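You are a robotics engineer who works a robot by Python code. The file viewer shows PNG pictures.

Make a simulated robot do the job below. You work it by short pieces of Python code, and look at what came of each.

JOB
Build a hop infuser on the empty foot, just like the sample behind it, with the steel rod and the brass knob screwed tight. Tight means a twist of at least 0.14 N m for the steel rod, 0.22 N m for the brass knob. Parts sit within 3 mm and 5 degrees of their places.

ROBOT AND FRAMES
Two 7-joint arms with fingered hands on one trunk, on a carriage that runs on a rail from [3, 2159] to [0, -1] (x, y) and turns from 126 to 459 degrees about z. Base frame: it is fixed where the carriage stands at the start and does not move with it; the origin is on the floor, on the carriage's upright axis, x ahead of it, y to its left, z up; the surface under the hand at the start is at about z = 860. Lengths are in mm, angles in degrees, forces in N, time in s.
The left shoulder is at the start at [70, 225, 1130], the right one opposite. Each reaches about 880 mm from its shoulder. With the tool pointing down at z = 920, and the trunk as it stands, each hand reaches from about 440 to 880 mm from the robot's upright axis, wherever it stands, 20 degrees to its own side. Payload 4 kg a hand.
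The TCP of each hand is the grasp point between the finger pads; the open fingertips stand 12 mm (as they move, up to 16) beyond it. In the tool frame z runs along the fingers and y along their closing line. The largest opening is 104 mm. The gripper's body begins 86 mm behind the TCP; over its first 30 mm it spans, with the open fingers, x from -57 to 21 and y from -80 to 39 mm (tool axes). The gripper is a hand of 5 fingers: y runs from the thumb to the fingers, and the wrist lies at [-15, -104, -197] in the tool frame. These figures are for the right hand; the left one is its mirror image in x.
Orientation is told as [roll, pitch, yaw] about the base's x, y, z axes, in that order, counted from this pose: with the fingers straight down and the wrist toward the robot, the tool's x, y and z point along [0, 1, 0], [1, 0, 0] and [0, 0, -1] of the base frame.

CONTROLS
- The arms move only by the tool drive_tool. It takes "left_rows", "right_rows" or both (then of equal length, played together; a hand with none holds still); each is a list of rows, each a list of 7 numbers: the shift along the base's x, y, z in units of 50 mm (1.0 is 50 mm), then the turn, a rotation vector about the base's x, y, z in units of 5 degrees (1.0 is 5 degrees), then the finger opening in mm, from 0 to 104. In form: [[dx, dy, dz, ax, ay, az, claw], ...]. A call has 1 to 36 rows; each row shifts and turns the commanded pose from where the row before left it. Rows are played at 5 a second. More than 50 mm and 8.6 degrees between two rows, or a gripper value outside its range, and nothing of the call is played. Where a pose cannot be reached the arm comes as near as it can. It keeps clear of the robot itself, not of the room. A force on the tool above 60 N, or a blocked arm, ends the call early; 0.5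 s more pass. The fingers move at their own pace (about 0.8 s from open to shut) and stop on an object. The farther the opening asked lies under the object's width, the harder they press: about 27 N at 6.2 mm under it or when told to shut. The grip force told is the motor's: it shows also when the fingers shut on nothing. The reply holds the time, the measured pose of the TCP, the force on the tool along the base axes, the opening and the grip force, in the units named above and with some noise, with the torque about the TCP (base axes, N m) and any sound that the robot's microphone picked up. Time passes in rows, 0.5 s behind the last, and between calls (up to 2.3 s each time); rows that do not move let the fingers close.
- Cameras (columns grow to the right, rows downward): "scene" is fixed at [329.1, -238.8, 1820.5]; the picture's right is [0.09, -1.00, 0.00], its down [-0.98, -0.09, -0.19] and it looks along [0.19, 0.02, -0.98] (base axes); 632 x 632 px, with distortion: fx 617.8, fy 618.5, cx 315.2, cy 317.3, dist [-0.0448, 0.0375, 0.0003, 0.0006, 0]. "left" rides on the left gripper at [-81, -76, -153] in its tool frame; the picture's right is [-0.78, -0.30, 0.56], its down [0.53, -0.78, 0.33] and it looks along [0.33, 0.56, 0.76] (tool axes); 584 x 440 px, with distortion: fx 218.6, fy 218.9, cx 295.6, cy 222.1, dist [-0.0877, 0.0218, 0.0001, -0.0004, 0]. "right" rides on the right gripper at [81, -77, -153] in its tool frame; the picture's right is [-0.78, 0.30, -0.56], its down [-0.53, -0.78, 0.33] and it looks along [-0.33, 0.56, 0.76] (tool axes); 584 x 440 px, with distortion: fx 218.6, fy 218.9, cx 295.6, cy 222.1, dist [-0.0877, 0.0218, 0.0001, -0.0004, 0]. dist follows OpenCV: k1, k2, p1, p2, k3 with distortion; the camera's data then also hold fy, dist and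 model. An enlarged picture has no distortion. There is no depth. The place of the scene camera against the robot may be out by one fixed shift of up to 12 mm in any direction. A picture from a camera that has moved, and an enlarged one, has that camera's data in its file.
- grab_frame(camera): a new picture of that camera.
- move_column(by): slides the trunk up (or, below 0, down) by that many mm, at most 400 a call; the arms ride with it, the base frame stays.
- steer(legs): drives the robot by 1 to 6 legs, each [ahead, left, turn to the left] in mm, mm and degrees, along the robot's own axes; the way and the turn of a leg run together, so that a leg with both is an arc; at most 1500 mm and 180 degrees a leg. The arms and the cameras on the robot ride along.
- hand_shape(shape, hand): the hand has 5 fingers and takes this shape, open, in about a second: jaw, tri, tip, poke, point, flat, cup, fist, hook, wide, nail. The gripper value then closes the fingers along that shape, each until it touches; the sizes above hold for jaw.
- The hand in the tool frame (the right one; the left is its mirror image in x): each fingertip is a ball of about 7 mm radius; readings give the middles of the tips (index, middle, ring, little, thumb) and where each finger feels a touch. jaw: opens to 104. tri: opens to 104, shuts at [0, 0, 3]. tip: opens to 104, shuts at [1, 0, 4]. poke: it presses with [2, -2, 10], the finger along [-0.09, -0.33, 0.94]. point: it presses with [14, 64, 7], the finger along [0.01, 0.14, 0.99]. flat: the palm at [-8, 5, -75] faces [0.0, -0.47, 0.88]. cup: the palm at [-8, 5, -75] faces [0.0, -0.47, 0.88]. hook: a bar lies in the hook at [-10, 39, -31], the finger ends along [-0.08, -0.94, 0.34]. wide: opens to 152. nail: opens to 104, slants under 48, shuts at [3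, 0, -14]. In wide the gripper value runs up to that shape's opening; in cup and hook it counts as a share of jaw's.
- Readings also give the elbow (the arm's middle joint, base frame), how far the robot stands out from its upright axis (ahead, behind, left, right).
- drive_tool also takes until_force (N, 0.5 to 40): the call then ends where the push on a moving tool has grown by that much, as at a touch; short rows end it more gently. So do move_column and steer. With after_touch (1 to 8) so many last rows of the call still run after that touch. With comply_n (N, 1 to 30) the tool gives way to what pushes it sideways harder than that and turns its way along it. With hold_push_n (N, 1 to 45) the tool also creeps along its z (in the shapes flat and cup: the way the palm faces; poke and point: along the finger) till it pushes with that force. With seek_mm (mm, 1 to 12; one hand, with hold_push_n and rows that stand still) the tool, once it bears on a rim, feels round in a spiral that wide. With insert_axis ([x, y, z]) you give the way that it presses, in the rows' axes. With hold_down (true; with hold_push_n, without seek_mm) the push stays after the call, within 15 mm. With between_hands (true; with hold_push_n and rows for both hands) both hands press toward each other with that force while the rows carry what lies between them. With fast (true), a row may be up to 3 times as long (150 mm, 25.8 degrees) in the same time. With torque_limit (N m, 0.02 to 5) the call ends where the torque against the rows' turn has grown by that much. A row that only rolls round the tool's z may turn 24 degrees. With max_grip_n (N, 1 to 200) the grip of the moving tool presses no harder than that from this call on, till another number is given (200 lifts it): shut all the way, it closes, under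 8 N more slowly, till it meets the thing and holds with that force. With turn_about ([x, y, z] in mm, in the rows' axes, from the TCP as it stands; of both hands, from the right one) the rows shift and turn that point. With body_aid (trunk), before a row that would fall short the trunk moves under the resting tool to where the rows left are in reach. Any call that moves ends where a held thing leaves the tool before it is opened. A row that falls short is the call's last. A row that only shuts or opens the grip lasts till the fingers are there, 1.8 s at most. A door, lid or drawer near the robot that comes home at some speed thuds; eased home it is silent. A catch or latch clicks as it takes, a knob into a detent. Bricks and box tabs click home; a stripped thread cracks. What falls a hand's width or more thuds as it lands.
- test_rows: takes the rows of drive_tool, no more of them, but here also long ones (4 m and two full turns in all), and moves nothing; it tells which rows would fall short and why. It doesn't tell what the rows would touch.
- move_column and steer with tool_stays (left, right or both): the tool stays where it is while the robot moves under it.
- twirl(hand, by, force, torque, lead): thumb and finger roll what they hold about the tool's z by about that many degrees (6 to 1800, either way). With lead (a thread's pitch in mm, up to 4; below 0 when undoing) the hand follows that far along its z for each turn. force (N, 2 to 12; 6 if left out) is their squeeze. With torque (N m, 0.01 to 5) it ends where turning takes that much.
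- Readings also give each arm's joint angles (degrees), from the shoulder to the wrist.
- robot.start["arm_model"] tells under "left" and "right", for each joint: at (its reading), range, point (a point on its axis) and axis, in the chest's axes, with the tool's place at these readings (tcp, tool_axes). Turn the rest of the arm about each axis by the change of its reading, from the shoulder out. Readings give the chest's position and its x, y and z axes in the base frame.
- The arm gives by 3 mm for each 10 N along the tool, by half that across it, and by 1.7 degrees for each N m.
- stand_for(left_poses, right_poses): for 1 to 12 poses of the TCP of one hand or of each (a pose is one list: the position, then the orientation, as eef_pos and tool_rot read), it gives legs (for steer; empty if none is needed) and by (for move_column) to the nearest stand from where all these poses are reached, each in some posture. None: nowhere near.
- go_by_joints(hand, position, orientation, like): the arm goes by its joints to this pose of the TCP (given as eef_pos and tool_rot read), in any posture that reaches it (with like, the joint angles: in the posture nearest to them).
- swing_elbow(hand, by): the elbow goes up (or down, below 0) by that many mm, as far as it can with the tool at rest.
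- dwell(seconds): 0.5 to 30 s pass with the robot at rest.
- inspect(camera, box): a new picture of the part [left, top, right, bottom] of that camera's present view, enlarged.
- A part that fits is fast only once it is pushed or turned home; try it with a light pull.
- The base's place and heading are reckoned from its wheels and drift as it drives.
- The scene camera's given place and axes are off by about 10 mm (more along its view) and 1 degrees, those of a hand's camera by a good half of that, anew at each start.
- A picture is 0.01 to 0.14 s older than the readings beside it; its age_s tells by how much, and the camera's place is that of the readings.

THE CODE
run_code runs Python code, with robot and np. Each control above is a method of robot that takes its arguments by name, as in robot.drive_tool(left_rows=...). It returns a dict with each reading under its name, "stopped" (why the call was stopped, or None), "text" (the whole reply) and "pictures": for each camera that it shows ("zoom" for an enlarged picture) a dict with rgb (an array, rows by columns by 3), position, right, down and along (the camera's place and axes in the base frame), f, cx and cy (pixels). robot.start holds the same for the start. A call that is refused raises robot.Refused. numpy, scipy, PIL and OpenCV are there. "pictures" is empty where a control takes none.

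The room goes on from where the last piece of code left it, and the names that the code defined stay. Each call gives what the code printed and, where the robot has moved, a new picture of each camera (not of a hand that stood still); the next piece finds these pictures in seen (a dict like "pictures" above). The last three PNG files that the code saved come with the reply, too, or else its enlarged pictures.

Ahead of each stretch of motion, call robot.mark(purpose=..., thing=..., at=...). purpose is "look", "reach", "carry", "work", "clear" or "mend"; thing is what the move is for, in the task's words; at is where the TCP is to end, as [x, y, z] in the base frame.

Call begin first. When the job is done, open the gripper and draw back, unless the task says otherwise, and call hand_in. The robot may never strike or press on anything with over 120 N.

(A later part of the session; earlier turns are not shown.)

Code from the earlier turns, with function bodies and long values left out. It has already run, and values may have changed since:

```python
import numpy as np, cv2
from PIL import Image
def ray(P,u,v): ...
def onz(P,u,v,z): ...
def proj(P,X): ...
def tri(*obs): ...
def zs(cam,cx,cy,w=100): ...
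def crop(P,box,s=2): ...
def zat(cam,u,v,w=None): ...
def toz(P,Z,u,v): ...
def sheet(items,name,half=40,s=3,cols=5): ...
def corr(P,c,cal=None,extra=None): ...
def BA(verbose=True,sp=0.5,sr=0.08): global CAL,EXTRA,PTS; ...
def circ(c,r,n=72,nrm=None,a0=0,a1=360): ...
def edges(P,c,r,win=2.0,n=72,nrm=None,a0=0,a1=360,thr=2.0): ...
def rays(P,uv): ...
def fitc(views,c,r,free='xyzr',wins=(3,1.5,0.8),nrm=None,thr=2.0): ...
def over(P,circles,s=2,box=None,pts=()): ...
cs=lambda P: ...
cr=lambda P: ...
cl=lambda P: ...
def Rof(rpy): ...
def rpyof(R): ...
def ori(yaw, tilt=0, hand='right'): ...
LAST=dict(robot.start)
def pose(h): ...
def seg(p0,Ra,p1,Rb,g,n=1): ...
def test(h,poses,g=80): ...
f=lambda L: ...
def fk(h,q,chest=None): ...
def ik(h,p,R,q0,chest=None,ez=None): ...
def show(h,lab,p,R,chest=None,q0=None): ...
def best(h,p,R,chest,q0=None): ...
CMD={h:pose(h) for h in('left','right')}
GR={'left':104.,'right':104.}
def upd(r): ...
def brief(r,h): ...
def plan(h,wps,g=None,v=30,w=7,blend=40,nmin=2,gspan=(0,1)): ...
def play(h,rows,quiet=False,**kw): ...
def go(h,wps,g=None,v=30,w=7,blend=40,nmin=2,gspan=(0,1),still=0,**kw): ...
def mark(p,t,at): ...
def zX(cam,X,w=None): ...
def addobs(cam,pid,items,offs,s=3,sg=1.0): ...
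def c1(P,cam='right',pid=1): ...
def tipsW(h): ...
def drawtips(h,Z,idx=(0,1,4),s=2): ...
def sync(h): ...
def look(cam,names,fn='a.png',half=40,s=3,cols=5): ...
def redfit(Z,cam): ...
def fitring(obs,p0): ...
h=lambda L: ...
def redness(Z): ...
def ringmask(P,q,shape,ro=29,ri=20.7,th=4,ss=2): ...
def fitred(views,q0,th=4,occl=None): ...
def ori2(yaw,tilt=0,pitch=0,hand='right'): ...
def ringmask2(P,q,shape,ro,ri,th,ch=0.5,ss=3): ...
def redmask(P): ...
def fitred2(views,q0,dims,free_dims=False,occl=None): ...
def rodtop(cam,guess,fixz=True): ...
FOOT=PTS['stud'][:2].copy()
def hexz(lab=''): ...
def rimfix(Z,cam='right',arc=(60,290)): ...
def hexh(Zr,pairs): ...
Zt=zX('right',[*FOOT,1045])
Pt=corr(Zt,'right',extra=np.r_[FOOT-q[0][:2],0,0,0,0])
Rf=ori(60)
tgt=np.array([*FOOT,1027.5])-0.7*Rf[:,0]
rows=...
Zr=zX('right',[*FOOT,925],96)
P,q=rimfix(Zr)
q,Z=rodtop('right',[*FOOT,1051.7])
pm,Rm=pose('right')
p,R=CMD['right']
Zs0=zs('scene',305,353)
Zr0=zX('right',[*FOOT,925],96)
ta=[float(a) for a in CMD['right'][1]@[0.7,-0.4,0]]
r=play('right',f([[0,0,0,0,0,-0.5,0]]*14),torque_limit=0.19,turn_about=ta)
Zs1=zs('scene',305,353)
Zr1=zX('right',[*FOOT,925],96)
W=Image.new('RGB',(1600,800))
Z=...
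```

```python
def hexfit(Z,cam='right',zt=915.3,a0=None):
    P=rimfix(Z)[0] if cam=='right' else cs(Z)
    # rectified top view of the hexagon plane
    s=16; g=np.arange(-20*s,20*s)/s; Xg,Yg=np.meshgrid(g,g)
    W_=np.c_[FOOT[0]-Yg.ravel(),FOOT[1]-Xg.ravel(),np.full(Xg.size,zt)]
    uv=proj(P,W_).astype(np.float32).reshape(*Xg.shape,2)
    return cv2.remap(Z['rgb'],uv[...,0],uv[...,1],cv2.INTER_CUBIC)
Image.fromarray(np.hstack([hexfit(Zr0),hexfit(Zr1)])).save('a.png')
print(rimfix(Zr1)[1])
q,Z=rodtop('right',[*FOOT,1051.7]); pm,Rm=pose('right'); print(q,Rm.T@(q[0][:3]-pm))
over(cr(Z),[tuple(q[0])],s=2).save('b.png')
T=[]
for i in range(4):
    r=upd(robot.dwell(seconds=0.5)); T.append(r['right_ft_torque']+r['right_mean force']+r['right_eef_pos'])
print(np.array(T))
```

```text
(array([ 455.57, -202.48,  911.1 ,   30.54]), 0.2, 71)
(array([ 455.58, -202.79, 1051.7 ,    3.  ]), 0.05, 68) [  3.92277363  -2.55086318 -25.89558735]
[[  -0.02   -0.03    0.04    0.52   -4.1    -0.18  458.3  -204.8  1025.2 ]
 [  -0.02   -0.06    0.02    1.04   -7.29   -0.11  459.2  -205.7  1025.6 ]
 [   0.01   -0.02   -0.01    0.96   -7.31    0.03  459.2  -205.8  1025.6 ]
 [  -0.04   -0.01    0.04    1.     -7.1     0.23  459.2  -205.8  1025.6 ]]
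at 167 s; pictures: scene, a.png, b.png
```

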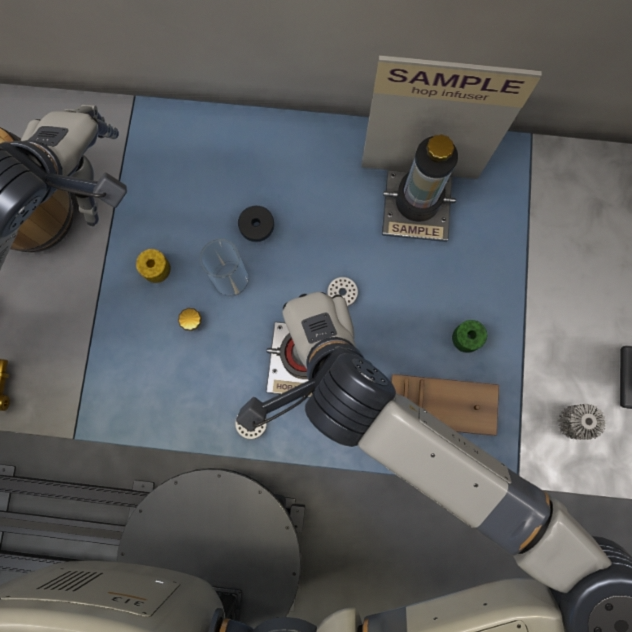

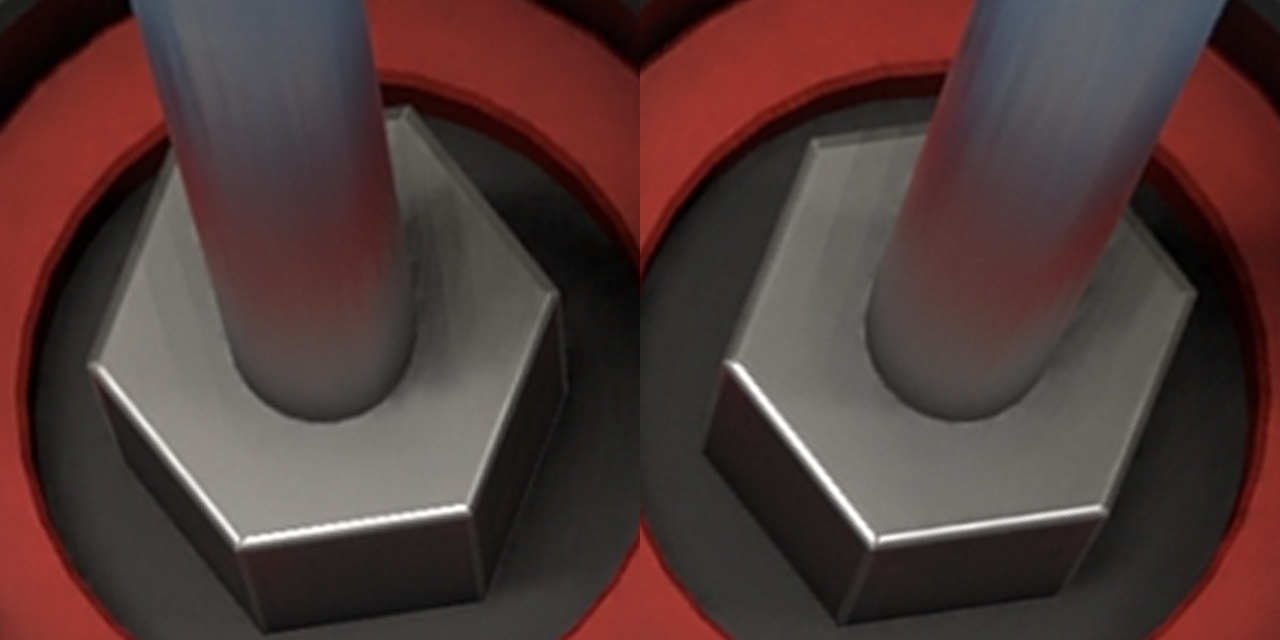

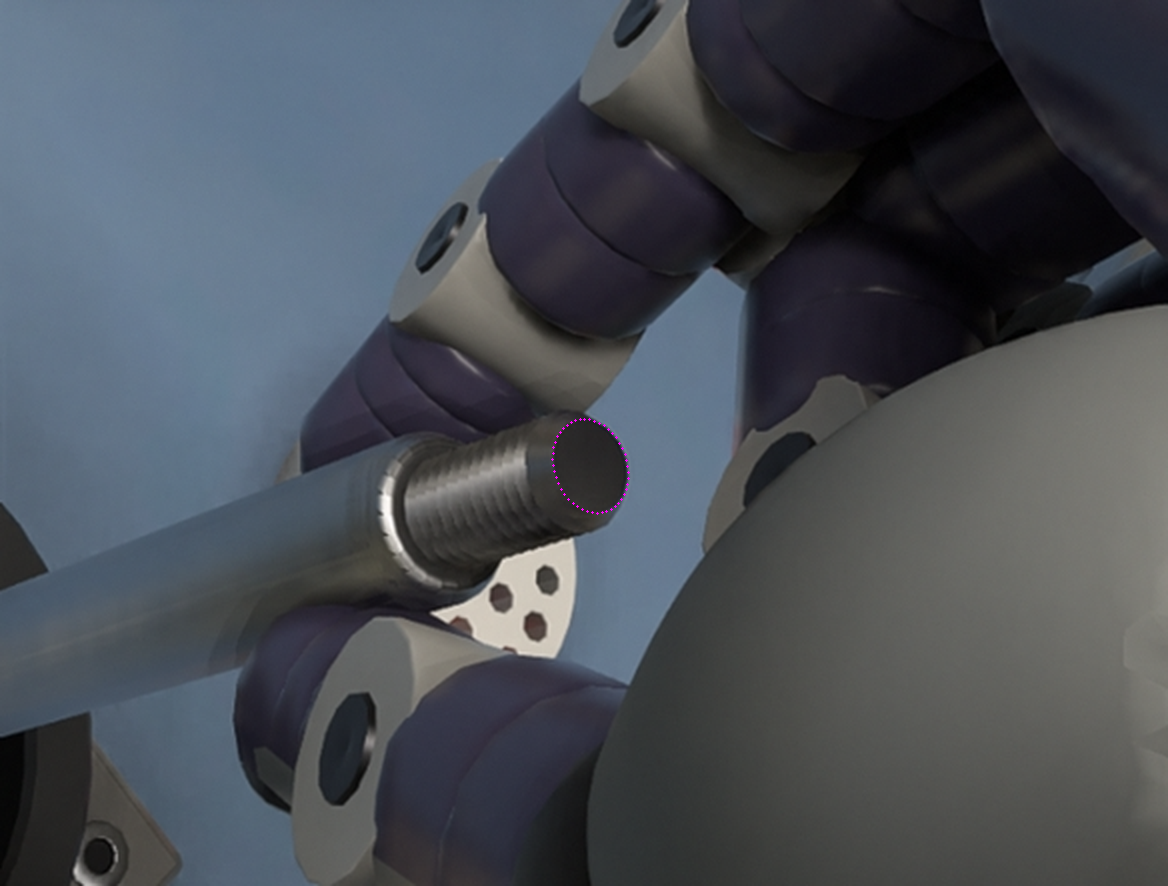

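```python
sync('right'); p,R=CMD['right']; mark('work','steel rod',p)
r=play('right',f([[*(R@[-1.5,0,0]/50),0,0,0,24],[0,0,0,0,0,0,40]]))
r=upd(robot.hand_shape(shape='tri',hand='right')); brief(r,'right'); print(r['right_fingertips']); GR['right']=104.
sync('right'); R=ori(25); tgt=np.array([*FOOT,1018.])+np.array([-0.3,-0.5,0])
r=go('right',[(tgt,R)],g=24,v=5,nmin=4,still=2); print(r['right_fingertips'])
q,Z=rodtop('right',[*FOOT,1051.7]); pm,Rm=pose('right'); print(q,Rm.T@(q[0][:3]-pm))
over(cr(Z),[tuple(q[0])],s=2,pts=tipsW('right')[[0,1,4]]).save('b.png')
```

```text
t 168.4 stopped: None | eef_pos=[458.7, -203.6, 1026.2] tool_rot=[0.0, 0.0, 24.9] contact_force=[-0.6, 0.5, 0.2] ft_torque=[0.0, 0.01, 0.02] grip_width=38.5 finger_force=0.0 elbow=[200.4, -531.2, 1198.8]
    right joints allow a turn about the tool's z of: [150.0, -200.0]
    cmd [ 459.8 -207.2 1025.6] [-0.1 -0.1 24.6]
t 169.3 stopped: None | eef_pos=[458.7, -203.7, 1026.2] tool_rot=[0.0, 0.1, 24.9] contact_force=[0.1, 0.6, -0.3] ft_torque=[-0.01, 0.0, 0.0] grip_width=94.1 finger_force=0.1 elbow=[201.5, -532.1, 1195.6]
[[7.4, 57.4, 2.7], [-8.8, 54.3, 4.1], [-25.2, -6.7, -56.5], [-36.4, -7.8, -62.5], [-0.2, -59.0, 1.1]]
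t 171.0 stopped: None | eef_pos=[455.0, -202.0, 1016.6] tool_rot=[0.0, 0.1, 24.9] contact_force=[0.1, 0.2, 0.2] ft_torque=[-0.03, -0.01, 0.03] grip_width=24.9 finger_force=0.0 elbow=[200.3, -535.3, 1187.7]
    right_mean force: [0.21, 0.01, 0.23]
    right joints allow a turn about the tool's z of: [130.0, -210.0]
    cmd [ 455.8 -202.4 1018. ] [ 0.  0. 25.]
[[7.6, 17.8, 4.2], [-8.8, 19.5, 4.5], [-25.2, -6.7, -56.5], [-36.4, -7.8, -62.5], [-0.4, -17.8, 1.2]]
(array([ 455.77, -201.72, 1051.7 ,    3.  ]), 0.06, 70) [ -0.07022525   0.75505165 -35.10137128]
at 171 s; pictures: scene, right, b.png
```

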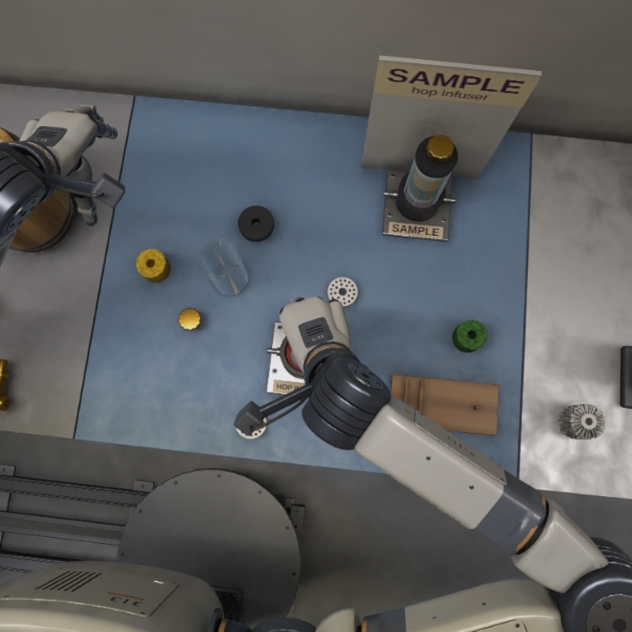

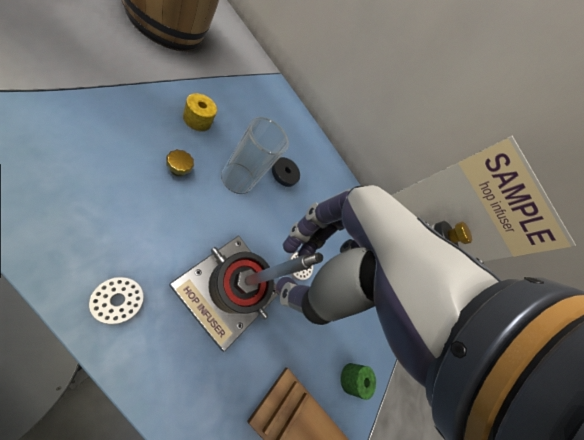

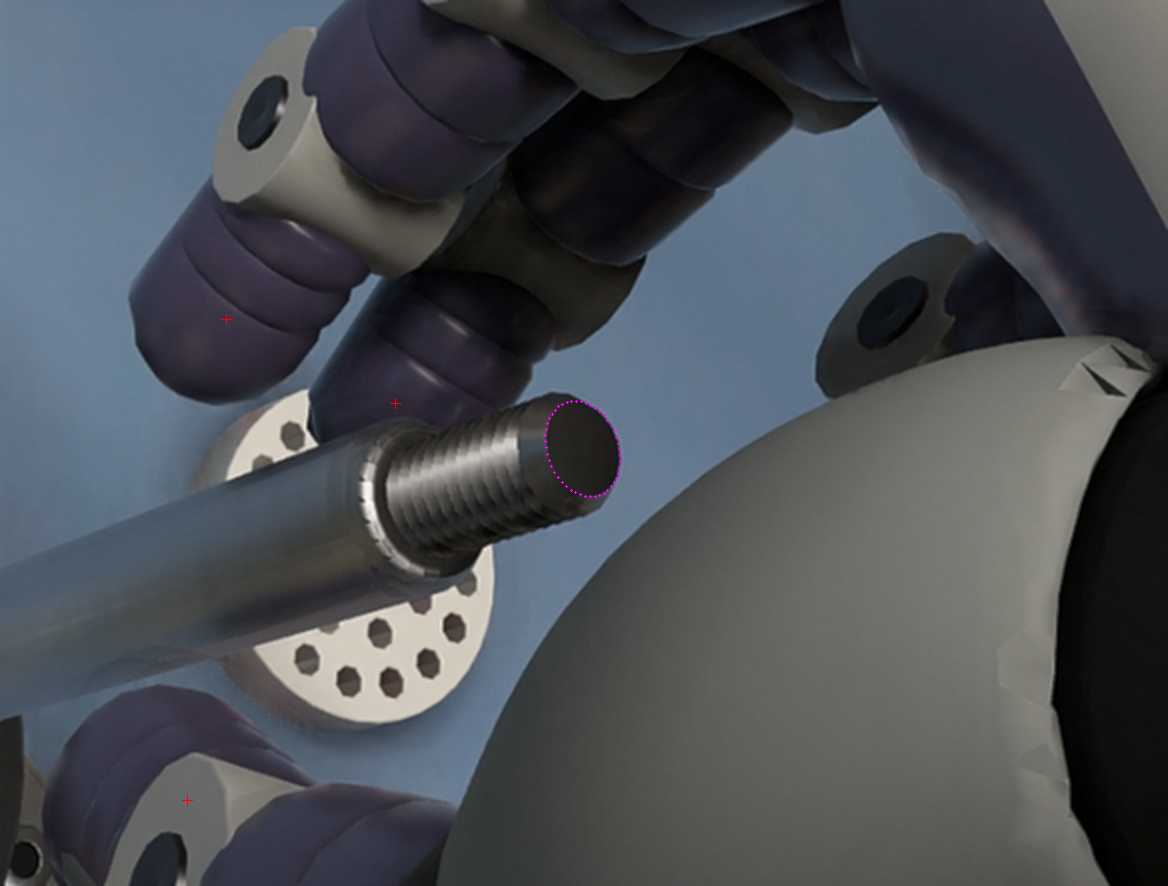

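```python
p,R=CMD['right']; mark('work','steel rod',p)
r=play('right',f([[0,0,0,0,0,0,12]]+[[0,0,0,0,0,0,0]]*7),max_grip_n=200); print(r['right_fingertips'])
Zr0=zX('right',[*FOOT,925],96)
r=play('right',f([[0,0,0,0,0,-0.4,0]]*14),torque_limit=0.18); print(r['right_fingertips'])
Zr1=zX('right',[*FOOT,925],96)
Image.fromarray(np.hstack([hexfit(Zr0),hexfit(Zr1)])).save('a.png')
```

```text
t 173.3 stopped: None | eef_pos=[455.0, -203.0, 1017.3] tool_rot=[-0.1, 0.0, 24.9] contact_force=[-2.7, -3.3, 0.9] ft_torque=[-0.07, -0.07, 0.08] grip_width=7.6 finger_force=26.9 elbow=[199.1, -531.1, 1194.8]
    right_mean force: [-1.75, -1.55, -0.13]
    right_touch: [[4.8, 7.2, 3.4], [-5.8, 4.3, 5.8], -, -, [1.3, -2.6, 0.9]]
    right joints allow a turn about the tool's z of: [130.0, -210.0]
    cmd [ 455.8 -202.4 1018. ] [ 0.  0. 25.]
[[8.6, 10.0, 3.2], [-9.0, 6.1, 1.2], [-24.8, -5.3, -65.1], [-37.3, -6.1, -70.0], [1.4, -8.5, 0.6]]
t 176.6 stopped: None | eef_pos=[454.0, -200.7, 1017.4] tool_rot=[-0.2, -0.2, -2.6] contact_force=[-2.9, -1.3, 0.8] ft_torque=[-0.09, -0.1, 0.1] grip_width=6.8 finger_force=26.9 elbow=[232.4, -508.6, 1221.8]
    right_touch: [[4.4, 5.8, 2.9], [-4.8, 5.0, 6.7], -, -, [-0.9, -4.2, 0.8]]
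    right joints allow a turn about the tool's z of: [120.0, -230.0]
    cmd [ 455.8 -202.4 1018. ] [ 0.  0. -3.]
[[7.7, 7.7, 3.0], [-8.1, 7.4, 1.6], [-24.7, -4.1, -66.0], [-37.3, -6.1, -70.0], [-3.1, -8.3, 0.5]]
at 177 s; pictures: scene, right, a.png
```

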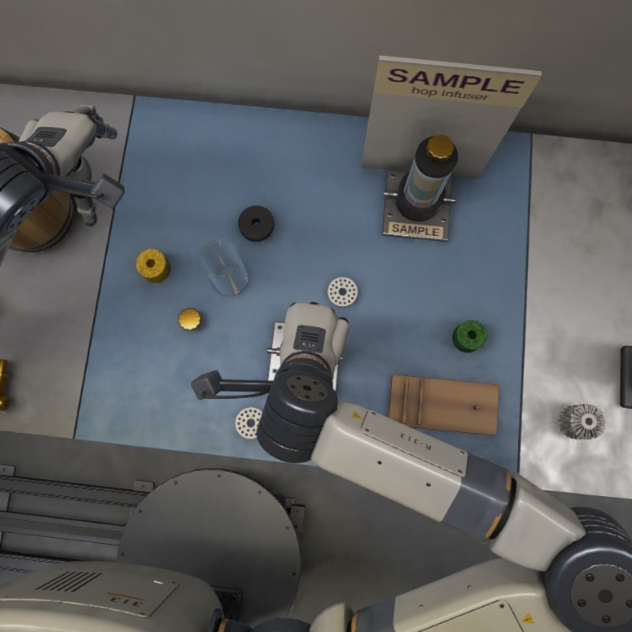

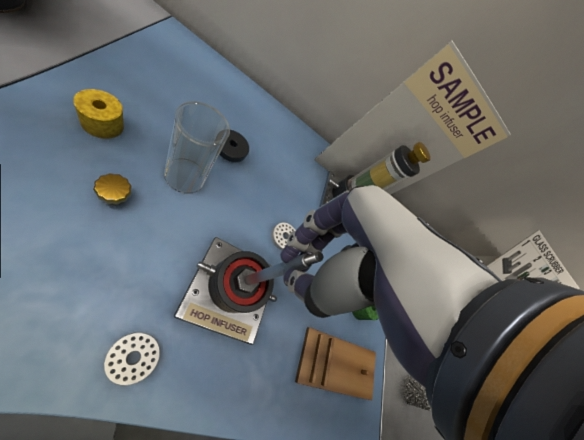

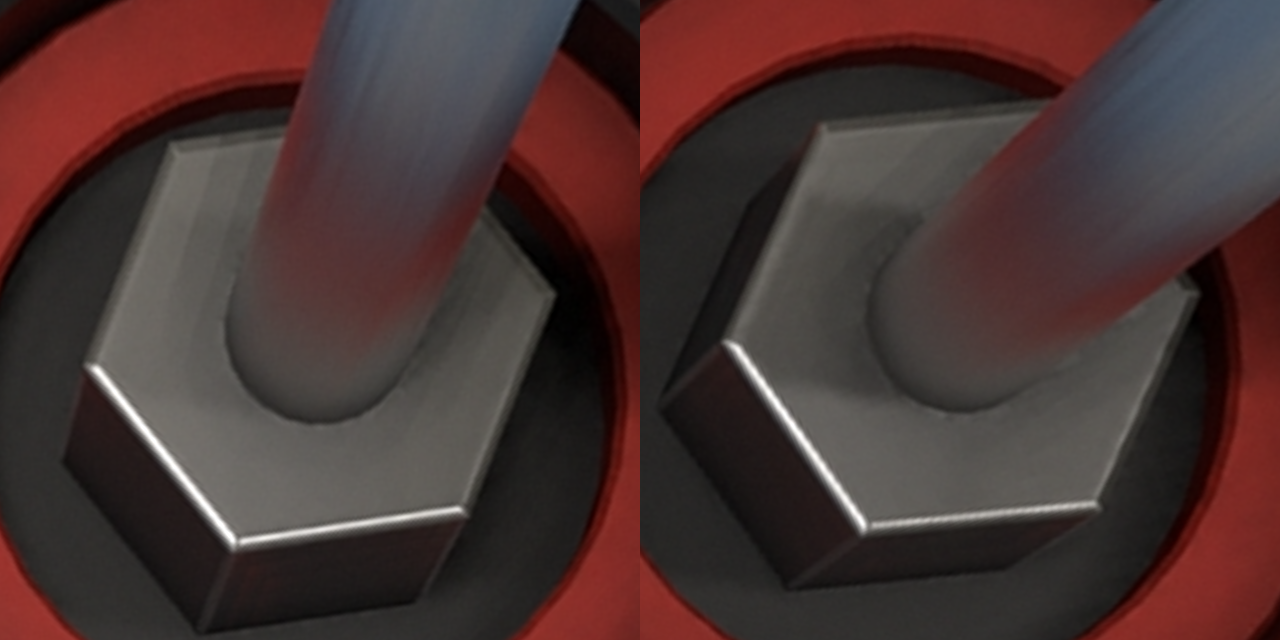

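```python
def rest(h,n=4):
    T=[]
    for i in range(n):
        r=upd(robot.dwell(seconds=0.5)); T.append(r[h+'_ft_torque']+r[h+'_mean force']+r[h+'_eef_pos']+r[h+'_tool_rot'])
    T=np.array(T); print(T.round(2)); print('mean',T.mean(0).round(3)); return T
T=rest('right',5); print(LAST['right_fingertips'])
```

```text
[[  -0.09   -0.07    0.12   -3.92   -0.27   -0.21  454.   -200.8  1017.4    -0.2    -0.1    -2.6 ]
 [  -0.14   -0.06    0.12   -3.55   -0.94    0.12  454.2  -201.2  1017.4    -0.3    -0.1    -2.6 ]
 [  -0.09   -0.05    0.14   -3.62   -1.5     0.21  454.   -202.1  1017.1    -0.3    -0.1    -2.6 ]
 [  -0.08   -0.05    0.11   -3.27   -1.7     0.27  454.   -202.1  1017.1    -0.2    -0.1    -2.6 ]
 [  -0.09   -0.08    0.1    -3.89   -1.42   -0.24  454.   -202.1  1017.1    -0.2    -0.1    -2.6 ]]
mean [  -0.098   -0.062    0.118   -3.65    -1.166    0.03   454.04  -201.66  1017.22    -0.24    -0.1     -2.6  ]
[[7.7, 9.0, 2.5], [-8.2, 7.6, 2.3], [-24.7, -4.1, -66.0], [-37.3, -6.1, -70.0], [-0.8, -8.0, 1.3]]
at 179 s; pictures: scene
```

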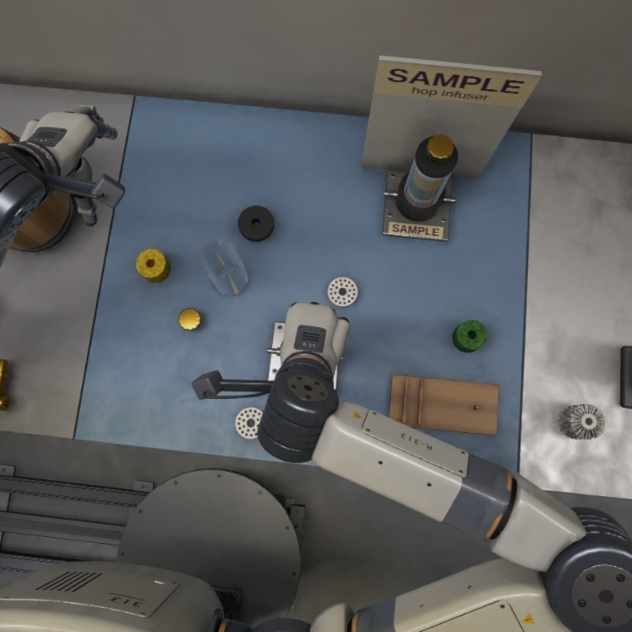

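```python
RH=ori2(69,25,-2.0); CH=np.array([*FOOT,913.5]); 
def tcp_for(C,R,ct): return np.array(C,float)-R@np.array(ct,float)
TH=tcp_for(CH,RH,[0.5,0,3.2]); print(TH)
print(test('right',[(TH+[0,0,100],ori2(35,14)),(TH+[0,0,80],RH),(TH,RH),(TH,ori2(40,25,-2))],g=30)['text'])
mark('work','steel rod',TH+[0,0,14])
CMD['right']=(np.array([454.3,-201.8,1017.3]),Rof([-0.2,-0.1,-2.6])); GR['right']=36.
rows=[[0,0,0,0,0,0,22],[0,0,0,0,0,0,36]]+plan('right',[(TH+[0,0,97],ori2(32,16,-1)),(TH+[0,0,75],RH)],g=50,w=7,blend=20)
r=play('right',f(rows))
r=upd(robot.hand_shape(shape='tip',hand='right')); brief(r,'right'); print(r['right_fingertips']); GR['right']=104.
r=go('right',[(TH+[0,0,14],RH)],g=31,v=14,still=2,gspan=(0,.7)); print(r['right_fingertips'],r['right_joint angles'])
Zr=zX('right',[*FOOT,918],96); Image.fromarray(Zr['rgb']).resize((1168,886),Image.LANCZOS).save('a.png')
```

```text
[ 457.78200625 -202.6247218   916.1872378 ]
every row is in reach
right fingertips at the last pose, as now bent (base frame): [[460.0, -190.0, 917.0], [469.0, -202.0, 912.0], [487.0, -245.0, 965.0], [493.0, -256.0, 964.0], [453.0, -208.0, 915.0]]
t 183.5 stopped: None | eef_pos=[458.5, -203.1, 990.0] tool_rot=[25.3, -1.9, 68.7] contact_force=[0.7, 0.0, -0.5] ft_torque=[0.02, 0.0, -0.05] grip_width=49.3 finger_force=0.0 elbow=[242.4, -517.5, 1159.0]
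    right joints allow a turn about the tool's z of: [210.0, -120.0]
    cmd [ 457.8 -202.6  991.2] [25. -2. 69.]
t 184.4 stopped: None | eef_pos=[458.6, -203.2, 990.3] tool_rot=[25.2, -1.9, 68.7] contact_force=[-0.2, 0.8, 0.5] ft_torque=[-0.02, -0.01, 0.01] grip_width=97.4 finger_force=0.1 elbow=[238.6, -518.5, 1158.8]
[[0.8, 57.7, 2.0], [-9.7, -2.5, -45.9], [-24.8, -6.7, -54.9], [-36.3, -8.8, -62.1], [-0.4, -58.9, 2.7]]
t 186.8 stopped: None | eef_pos=[458.3, -202.0, 929.7] tool_rot=[25.2, -1.9, 68.7] contact_force=[-0.5, 0.0, -0.1] ft_torque=[-0.02, 0.01, -0.02] grip_width=29.8 finger_force=0.1 elbow=[244.0, -515.5, 1134.8]
    right_mean force: [0.14, 0.03, -0.27]
    right joints allow a turn about the tool's z of: [220.0, -130.0]
    cmd [ 457.8 -202.6  930.2] [25. -2. 69.]
[[0.3, 22.9, 3.1], [-9.3, -3.8, -46.9], [-24.8, -6.7, -54.9], [-37.4, -7.8, -60.6], [0.0, -23.8, 3.0]] [93.1, 62.5, -99.5, 100.1, 133.5, -63.9, -36.0]
at 187 s; pictures: scene, right, a.png
```

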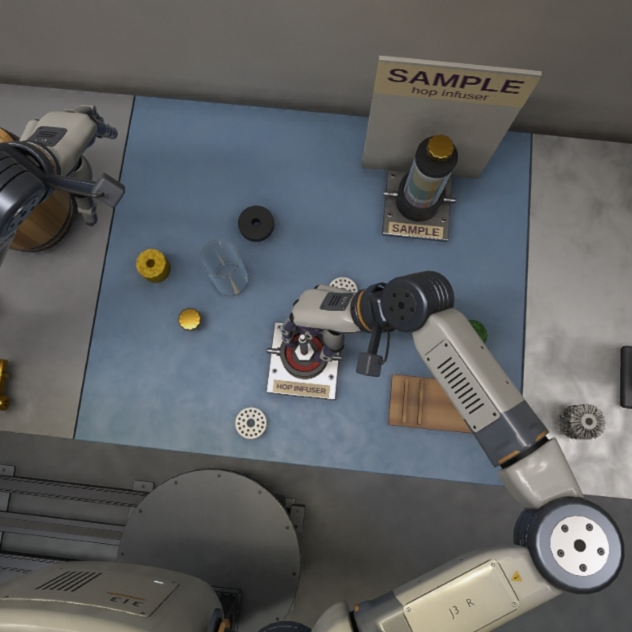

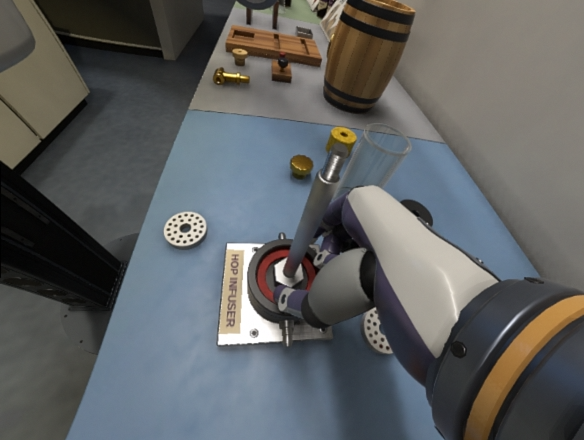

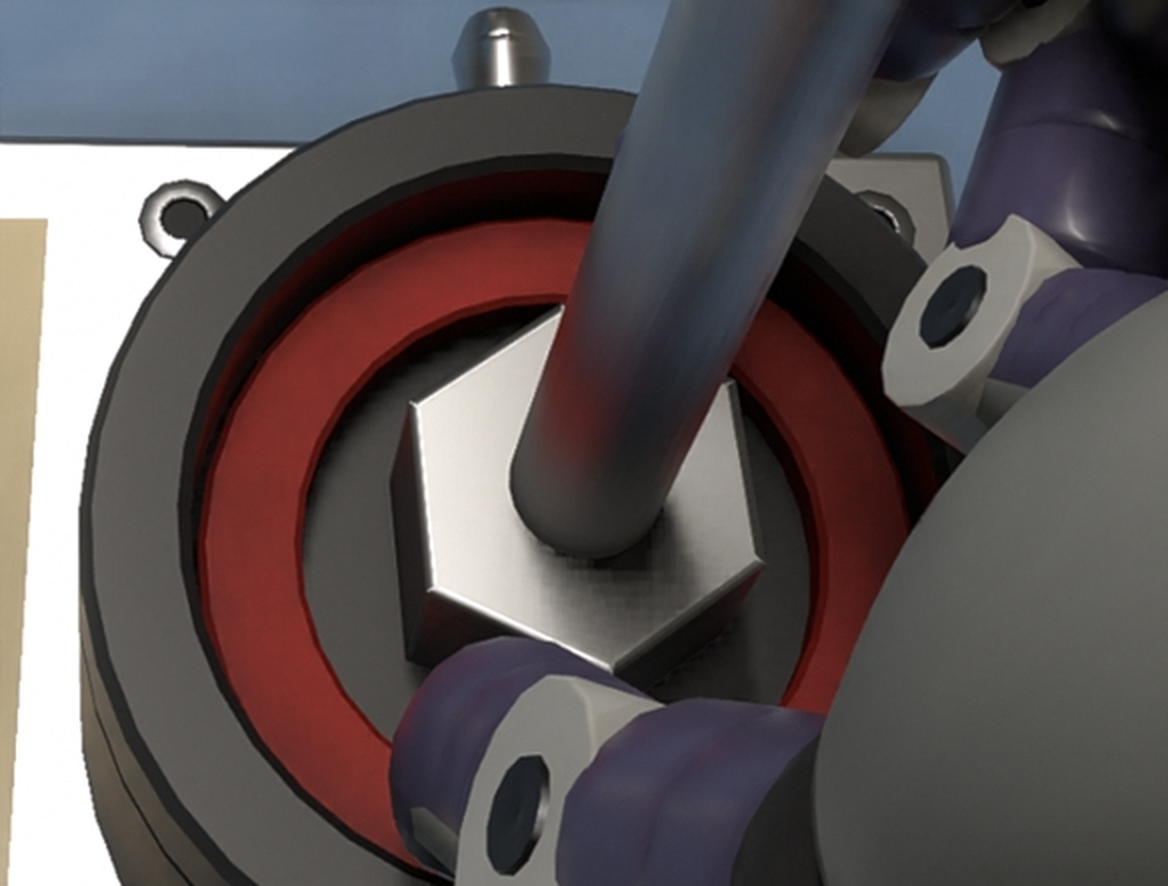

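```python
Zs=zs('scene',305,350)
over(cs(Zs),[(*FOOT,911.1,30.5),(*FOOT,926,13),(*FOOT,926,29.7)],s=2.5,box=(96,96,536,536),pts=tipsW('right')[[0,4]]).save('a.png')
print(rimfix(Zr,arc=(60,200))[1]); print((tipsW('right')[[0,4]]-[*FOOT,0]).round(1))
```

```text
(array([ 455.68, -203.37,  911.1 ,   30.54]), 0.03, 69)
[[  9.   21.9 927.8]
 [ -7.6 -21.7 926.2]]
at 187 s; pictures: a.png
```

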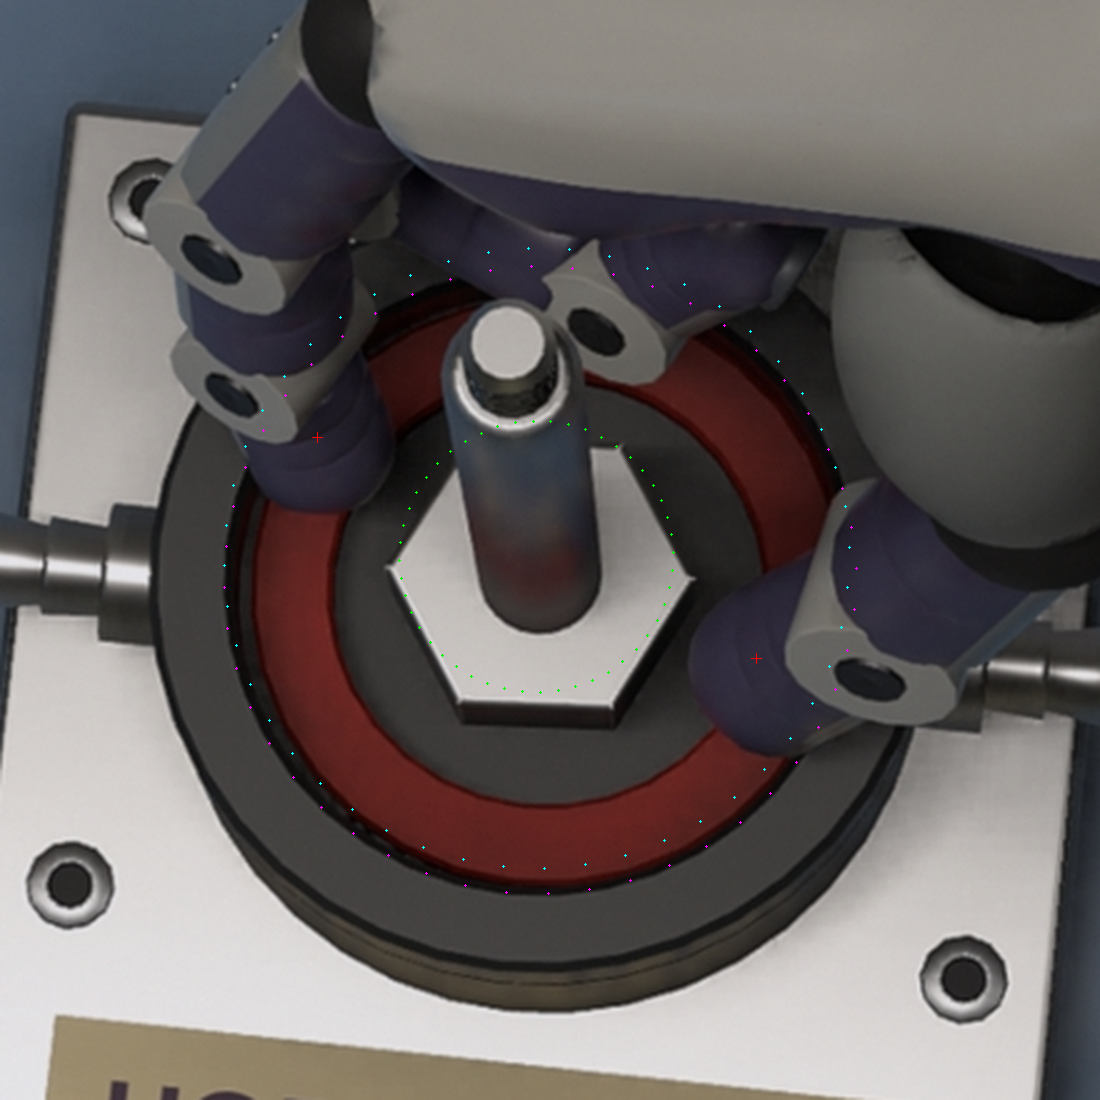

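```python
p,R=CMD['right']; mark('work','steel rod',p+[0,0,-14])
r=play('right',f([[-0.3/50,0,-2/50,0,0,0,27.5]]+[[0,0,-2/50,0,0,0,27.5]]*7),until_force=3.0); print(r['right_fingertips'])
print((tipsW('right')[[0,4]]-[*FOOT,0]).round(1))
Zs=zs('scene',305,350); Zr=zX('right',[*FOOT,918],96)
W=Image.new('RGB',(1580,700)); W.paste(over(cs(Zs),[],s=2,box=(141,141,491,491),pts=tipsW('right')[[0,4]]),(0,0)); W.paste(over(cr(Zr),[],s=2,box=(72,90,512,440)),(700,0)); W.save('a.png')
```

```text
t 188.9 stopped: stopped in row 8 (right hand): the force on the tool changed by as much as was asked; the commanded pose now lies on the row's line, as far along as the tool got | eef_pos=[457.6, -202.9, 918.4] tool_rot=[25.1, -1.9, 68.7] contact_force=[-0.7, 0.2, 1.0] ft_torque=[0.0, 0.01, 0.01] grip_width=26.5 finger_force=0.0 elbow=[246.7, -516.4, 1137.4]
    right_touch: [-, -, -, -, [-5.9, -23.0, 11.7]]
    right joints allow a turn about the tool's z of: [220.0, -130.0]
    stopped in row 8 (right hand): the force on the tool changed by as much as was asked; the commanded pose now lies on the row's line, as far along as the tool got
    cmd [ 457.6 -202.9  918.4] [25.1 -1.9 68.7]
[[-0.2, 21.4, 4.1], [-8.2, -3.3, -47.1], [-24.8, -6.7, -54.9], [-36.8, -7.9, -61.7], [-0.2, -21.8, 2.4]]
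[[  7.8  19.6 915.3]
 [ -7.2 -20.9 915.4]]
at 189 s; pictures: scene, right, a.png
```

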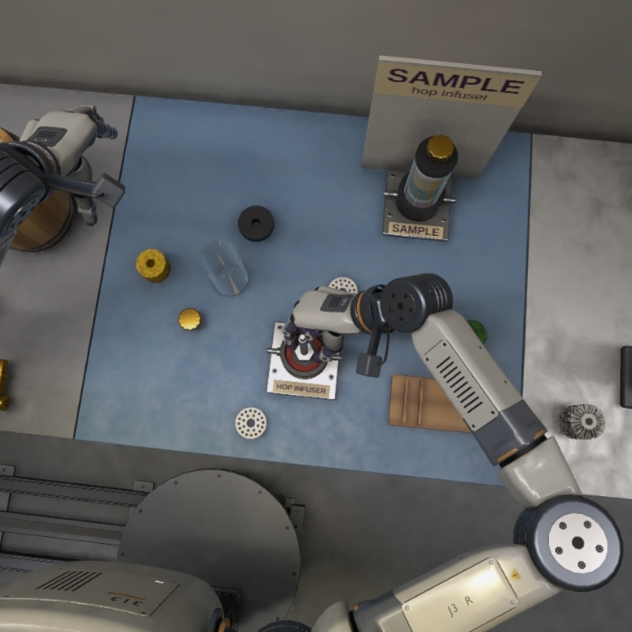

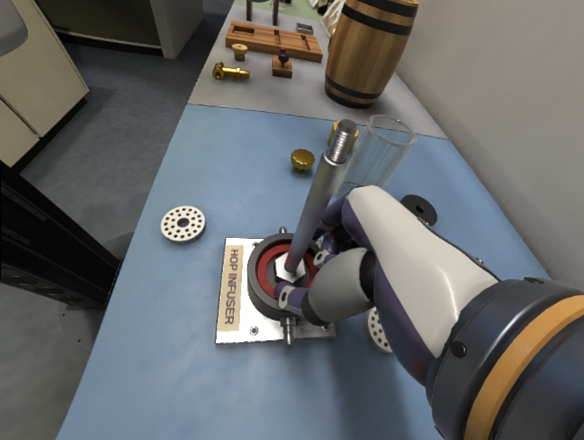

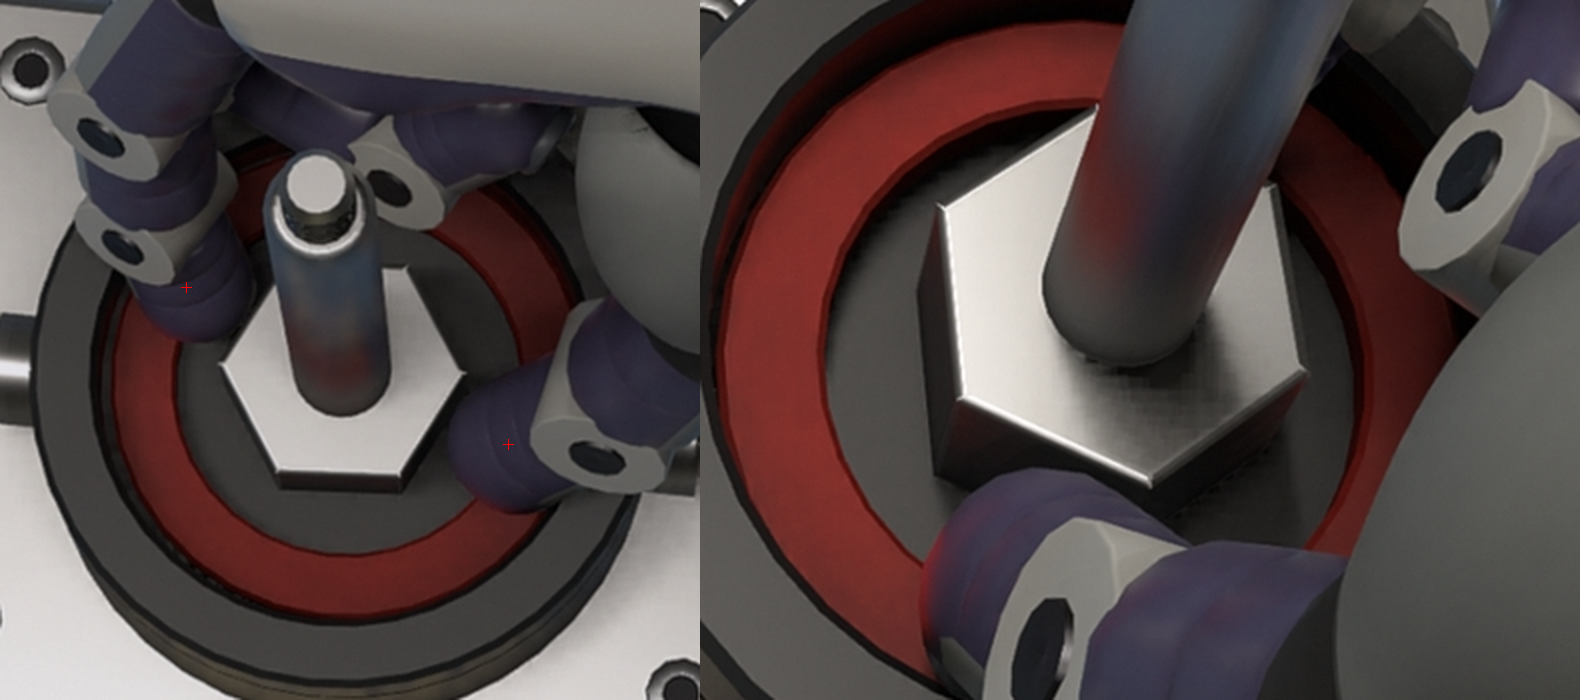

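```python
p,R=CMD['right']; R2=ori2(68.7,25.1,1.0); mark('work','steel rod',p+[0,0,-1.5])
rows=seg(p,R,p+[0.1,0.5,-1.1],R2,27.5,1)+[[0,0,0,0,0,0,27.5]]+[[0,0,0,0,0,0,0]]*7
r=play('right',f(rows),hold_push_n=2.5,insert_axis=[0,0,-1],max_grip_n=200); print(r['right_fingertips'])
print((tipsW('right')[[0,4]]-[*FOOT,0]).round(1))
T=rest('right',3); print(LAST['right_touch'])
Zs=zs('scene',305,350); Zr=zX('right',[*FOOT,918],96)
W=Image.new('RGB',(1580,700)); W.paste(over(cs(Zs),[],s=2,box=(141,141,491,491),pts=tipsW('right')[[0,4]]),(0,0)); W.paste(over(cr(Zr),[],s=2,box=(72,90,512,440)),(700,0)); W.save('a.png')
```

```text
t 191.2 stopped: None | eef_pos=[458.2, -201.8, 917.4] tool_rot=[25.3, 1.0, 68.5] contact_force=[1.0, -0.1, 2.7] ft_torque=[0.06, -0.03, -0.07] grip_width=18.6 finger_force=26.6 elbow=[248.6, -511.5, 1138.7]
    right_mean force: [0.94, -0.14, 2.23]
    right_touch: [[1.4, 13.8, 3.6], -, -, -, [0.4, -13.0, 2.0]]
    right joints allow a turn about the tool's z of: [210.0, -130.0]
    cmd [ 458.2 -201.8  917.4] [25.3  1.  68.5]
[[1.6, 16.9, 4.4], [-7.7, -2.3, -58.0], [-25.1, -6.4, -64.2], [-36.4, -5.4, -70.9], [0.4, -16.7, 3.4]]
[[  5.1  17.  913.8]
 [ -5.8 -14.8 914.8]]
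[[   0.01    0.02   -0.03    0.55   -0.64    3.13  458.2  -201.8   917.4    25.3     1.     68.5 ]
 [   0.03    0.     -0.06    0.83   -0.94    2.9   458.2  -201.8   917.4    25.3     1.     68.5 ]
 [   0.06   -0.03    0.      0.8    -0.84    2.07  458.2  -201.8   917.4    25.3     1.     68.5 ]]
mean [   0.033   -0.003   -0.03     0.727   -0.807    2.7    458.2   -201.8    917.4     25.3      1.      68.5  ]
[[0.8, 13.4, 4.0], None, None, None, [-0.2, -12.9, 2.0]]
at 193 s; pictures: scene, right, a.png
```

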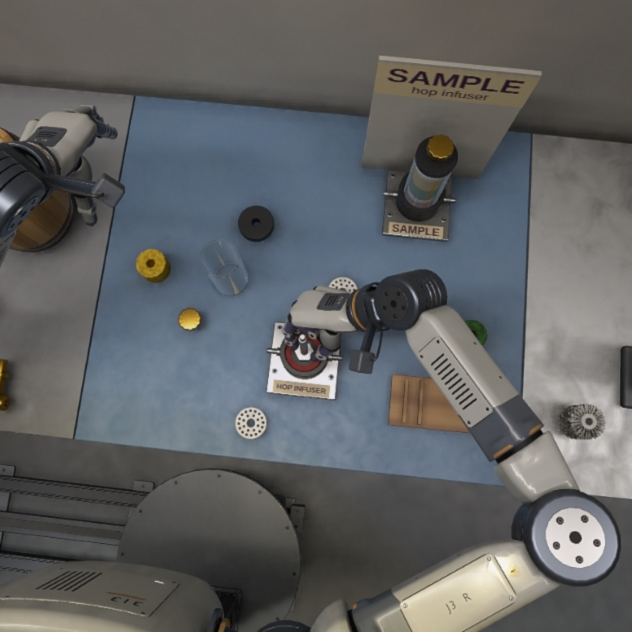

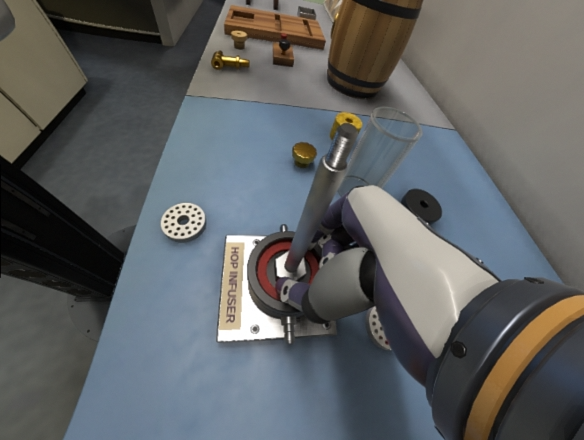

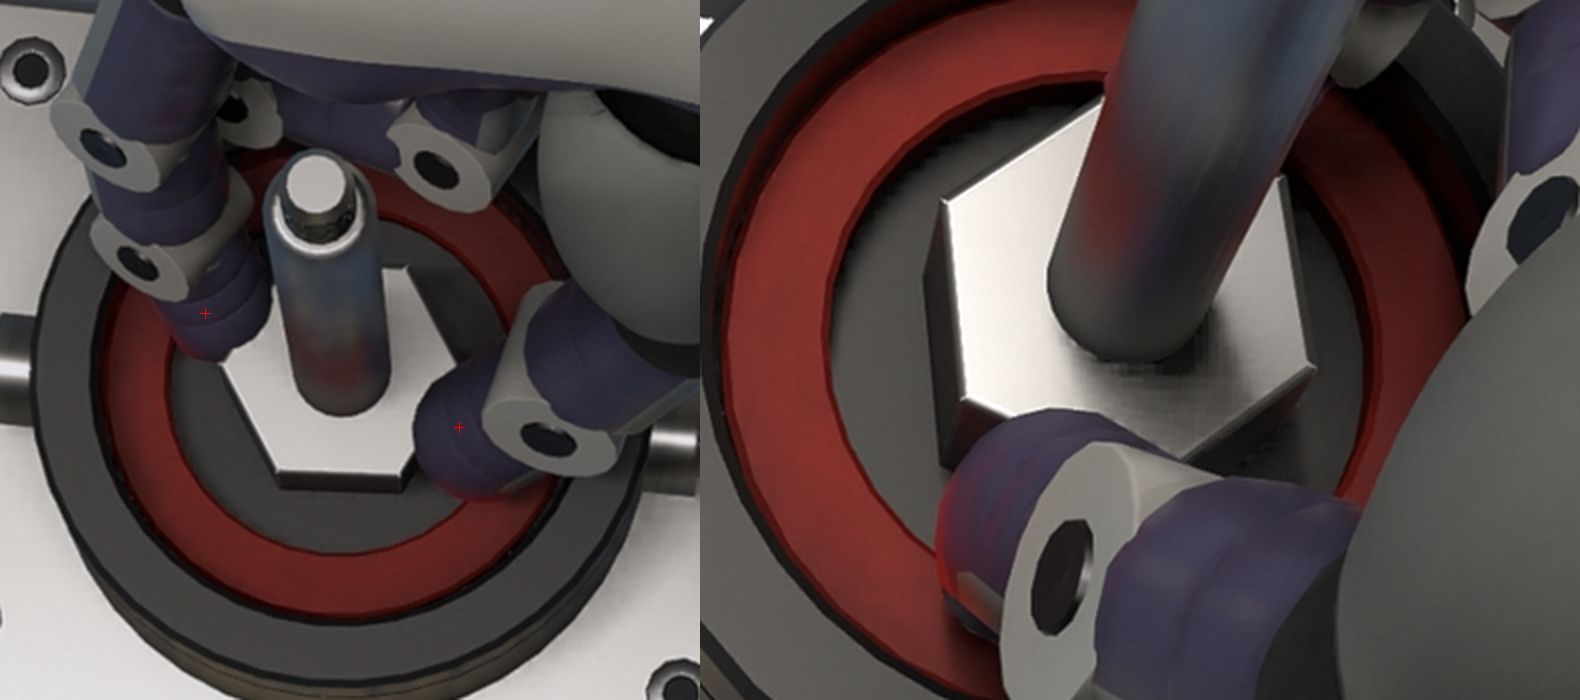

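```python
p,R=CMD['right']; mark('work','steel rod',p)
Zs0=zs('scene',305,350); Zr0=zX('right',[*FOOT,918],96)
r=play('right',f([[0,0,0,0,0,-0.3,0]]*18),torque_limit=0.21,turn_about=[-2.2,0.3,-3.0]); print(r['right_fingertips'])
T=rest('right',4); print(LAST['right_touch'])
Zs1=zs('scene',305,350); Zr1=zX('right',[*FOOT,918],96)
Image.fromarray(np.hstack([hexfit(Zs0,'scene'),hexfit(Zs1,'scene')])).save('a.png')
```

```text
t 197.1 stopped: stopped in row 14 (right hand): the torque grew by the amount asked; the commanded pose is now the measured one | eef_pos=[457.4, -202.9, 916.7] tool_rot=[25.3, 1.2, 51.6] contact_force=[-1.0, -0.2, -0.5] ft_torque=[0.02, 0.04, 0.24] grip_width=18.0 finger_force=27.0 elbow=[216.8, -531.5, 1139.3]
    right_touch: [[0.7, 12.4, 4.2], -, -, -, [-0.2, -13.9, 2.7]]
    right joints allow a turn about the tool's z of: [200.0, -150.0]
    stopped in row 14 (right hand): the torque grew by the amount asked; the commanded pose is now the measured one
    cmd [ 457.4 -202.9  916.7] [25.3  1.2 51.6]
[[1.6, 16.9, 4.4], [-8.2, -1.7, -58.9], [-25.2, -3.7, -65.8], [-36.2, -5.3, -71.0], [0.2, -17.1, 2.1]]
[[   0.03   -0.01    0.22   -0.93   -0.16    0.17  457.4  -202.9   916.7    25.3     1.2    51.6 ]
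 [   0.08   -0.03    0.23   -1.36   -0.15    0.22  457.2  -202.7   916.7    25.3     1.1    51.6 ]
 [   0.04    0.01    0.22   -1.44    0.15    0.59  457.2  -202.7   916.7    25.3     1.1    51.6 ]
 [   0.05   -0.05    0.22   -1.11    0.      0.74  457.3  -202.7   916.7    25.3     1.1    51.6 ]]
mean [   0.05    -0.02     0.222   -1.21    -0.04     0.43   457.275 -202.75   916.7     25.3      1.125   51.6  ]
[[-0.3, 12.4, 4.1], None, None, None, [-0.2, -13.4, 2.3]]
at 199 s; pictures: scene, right, a.png
```

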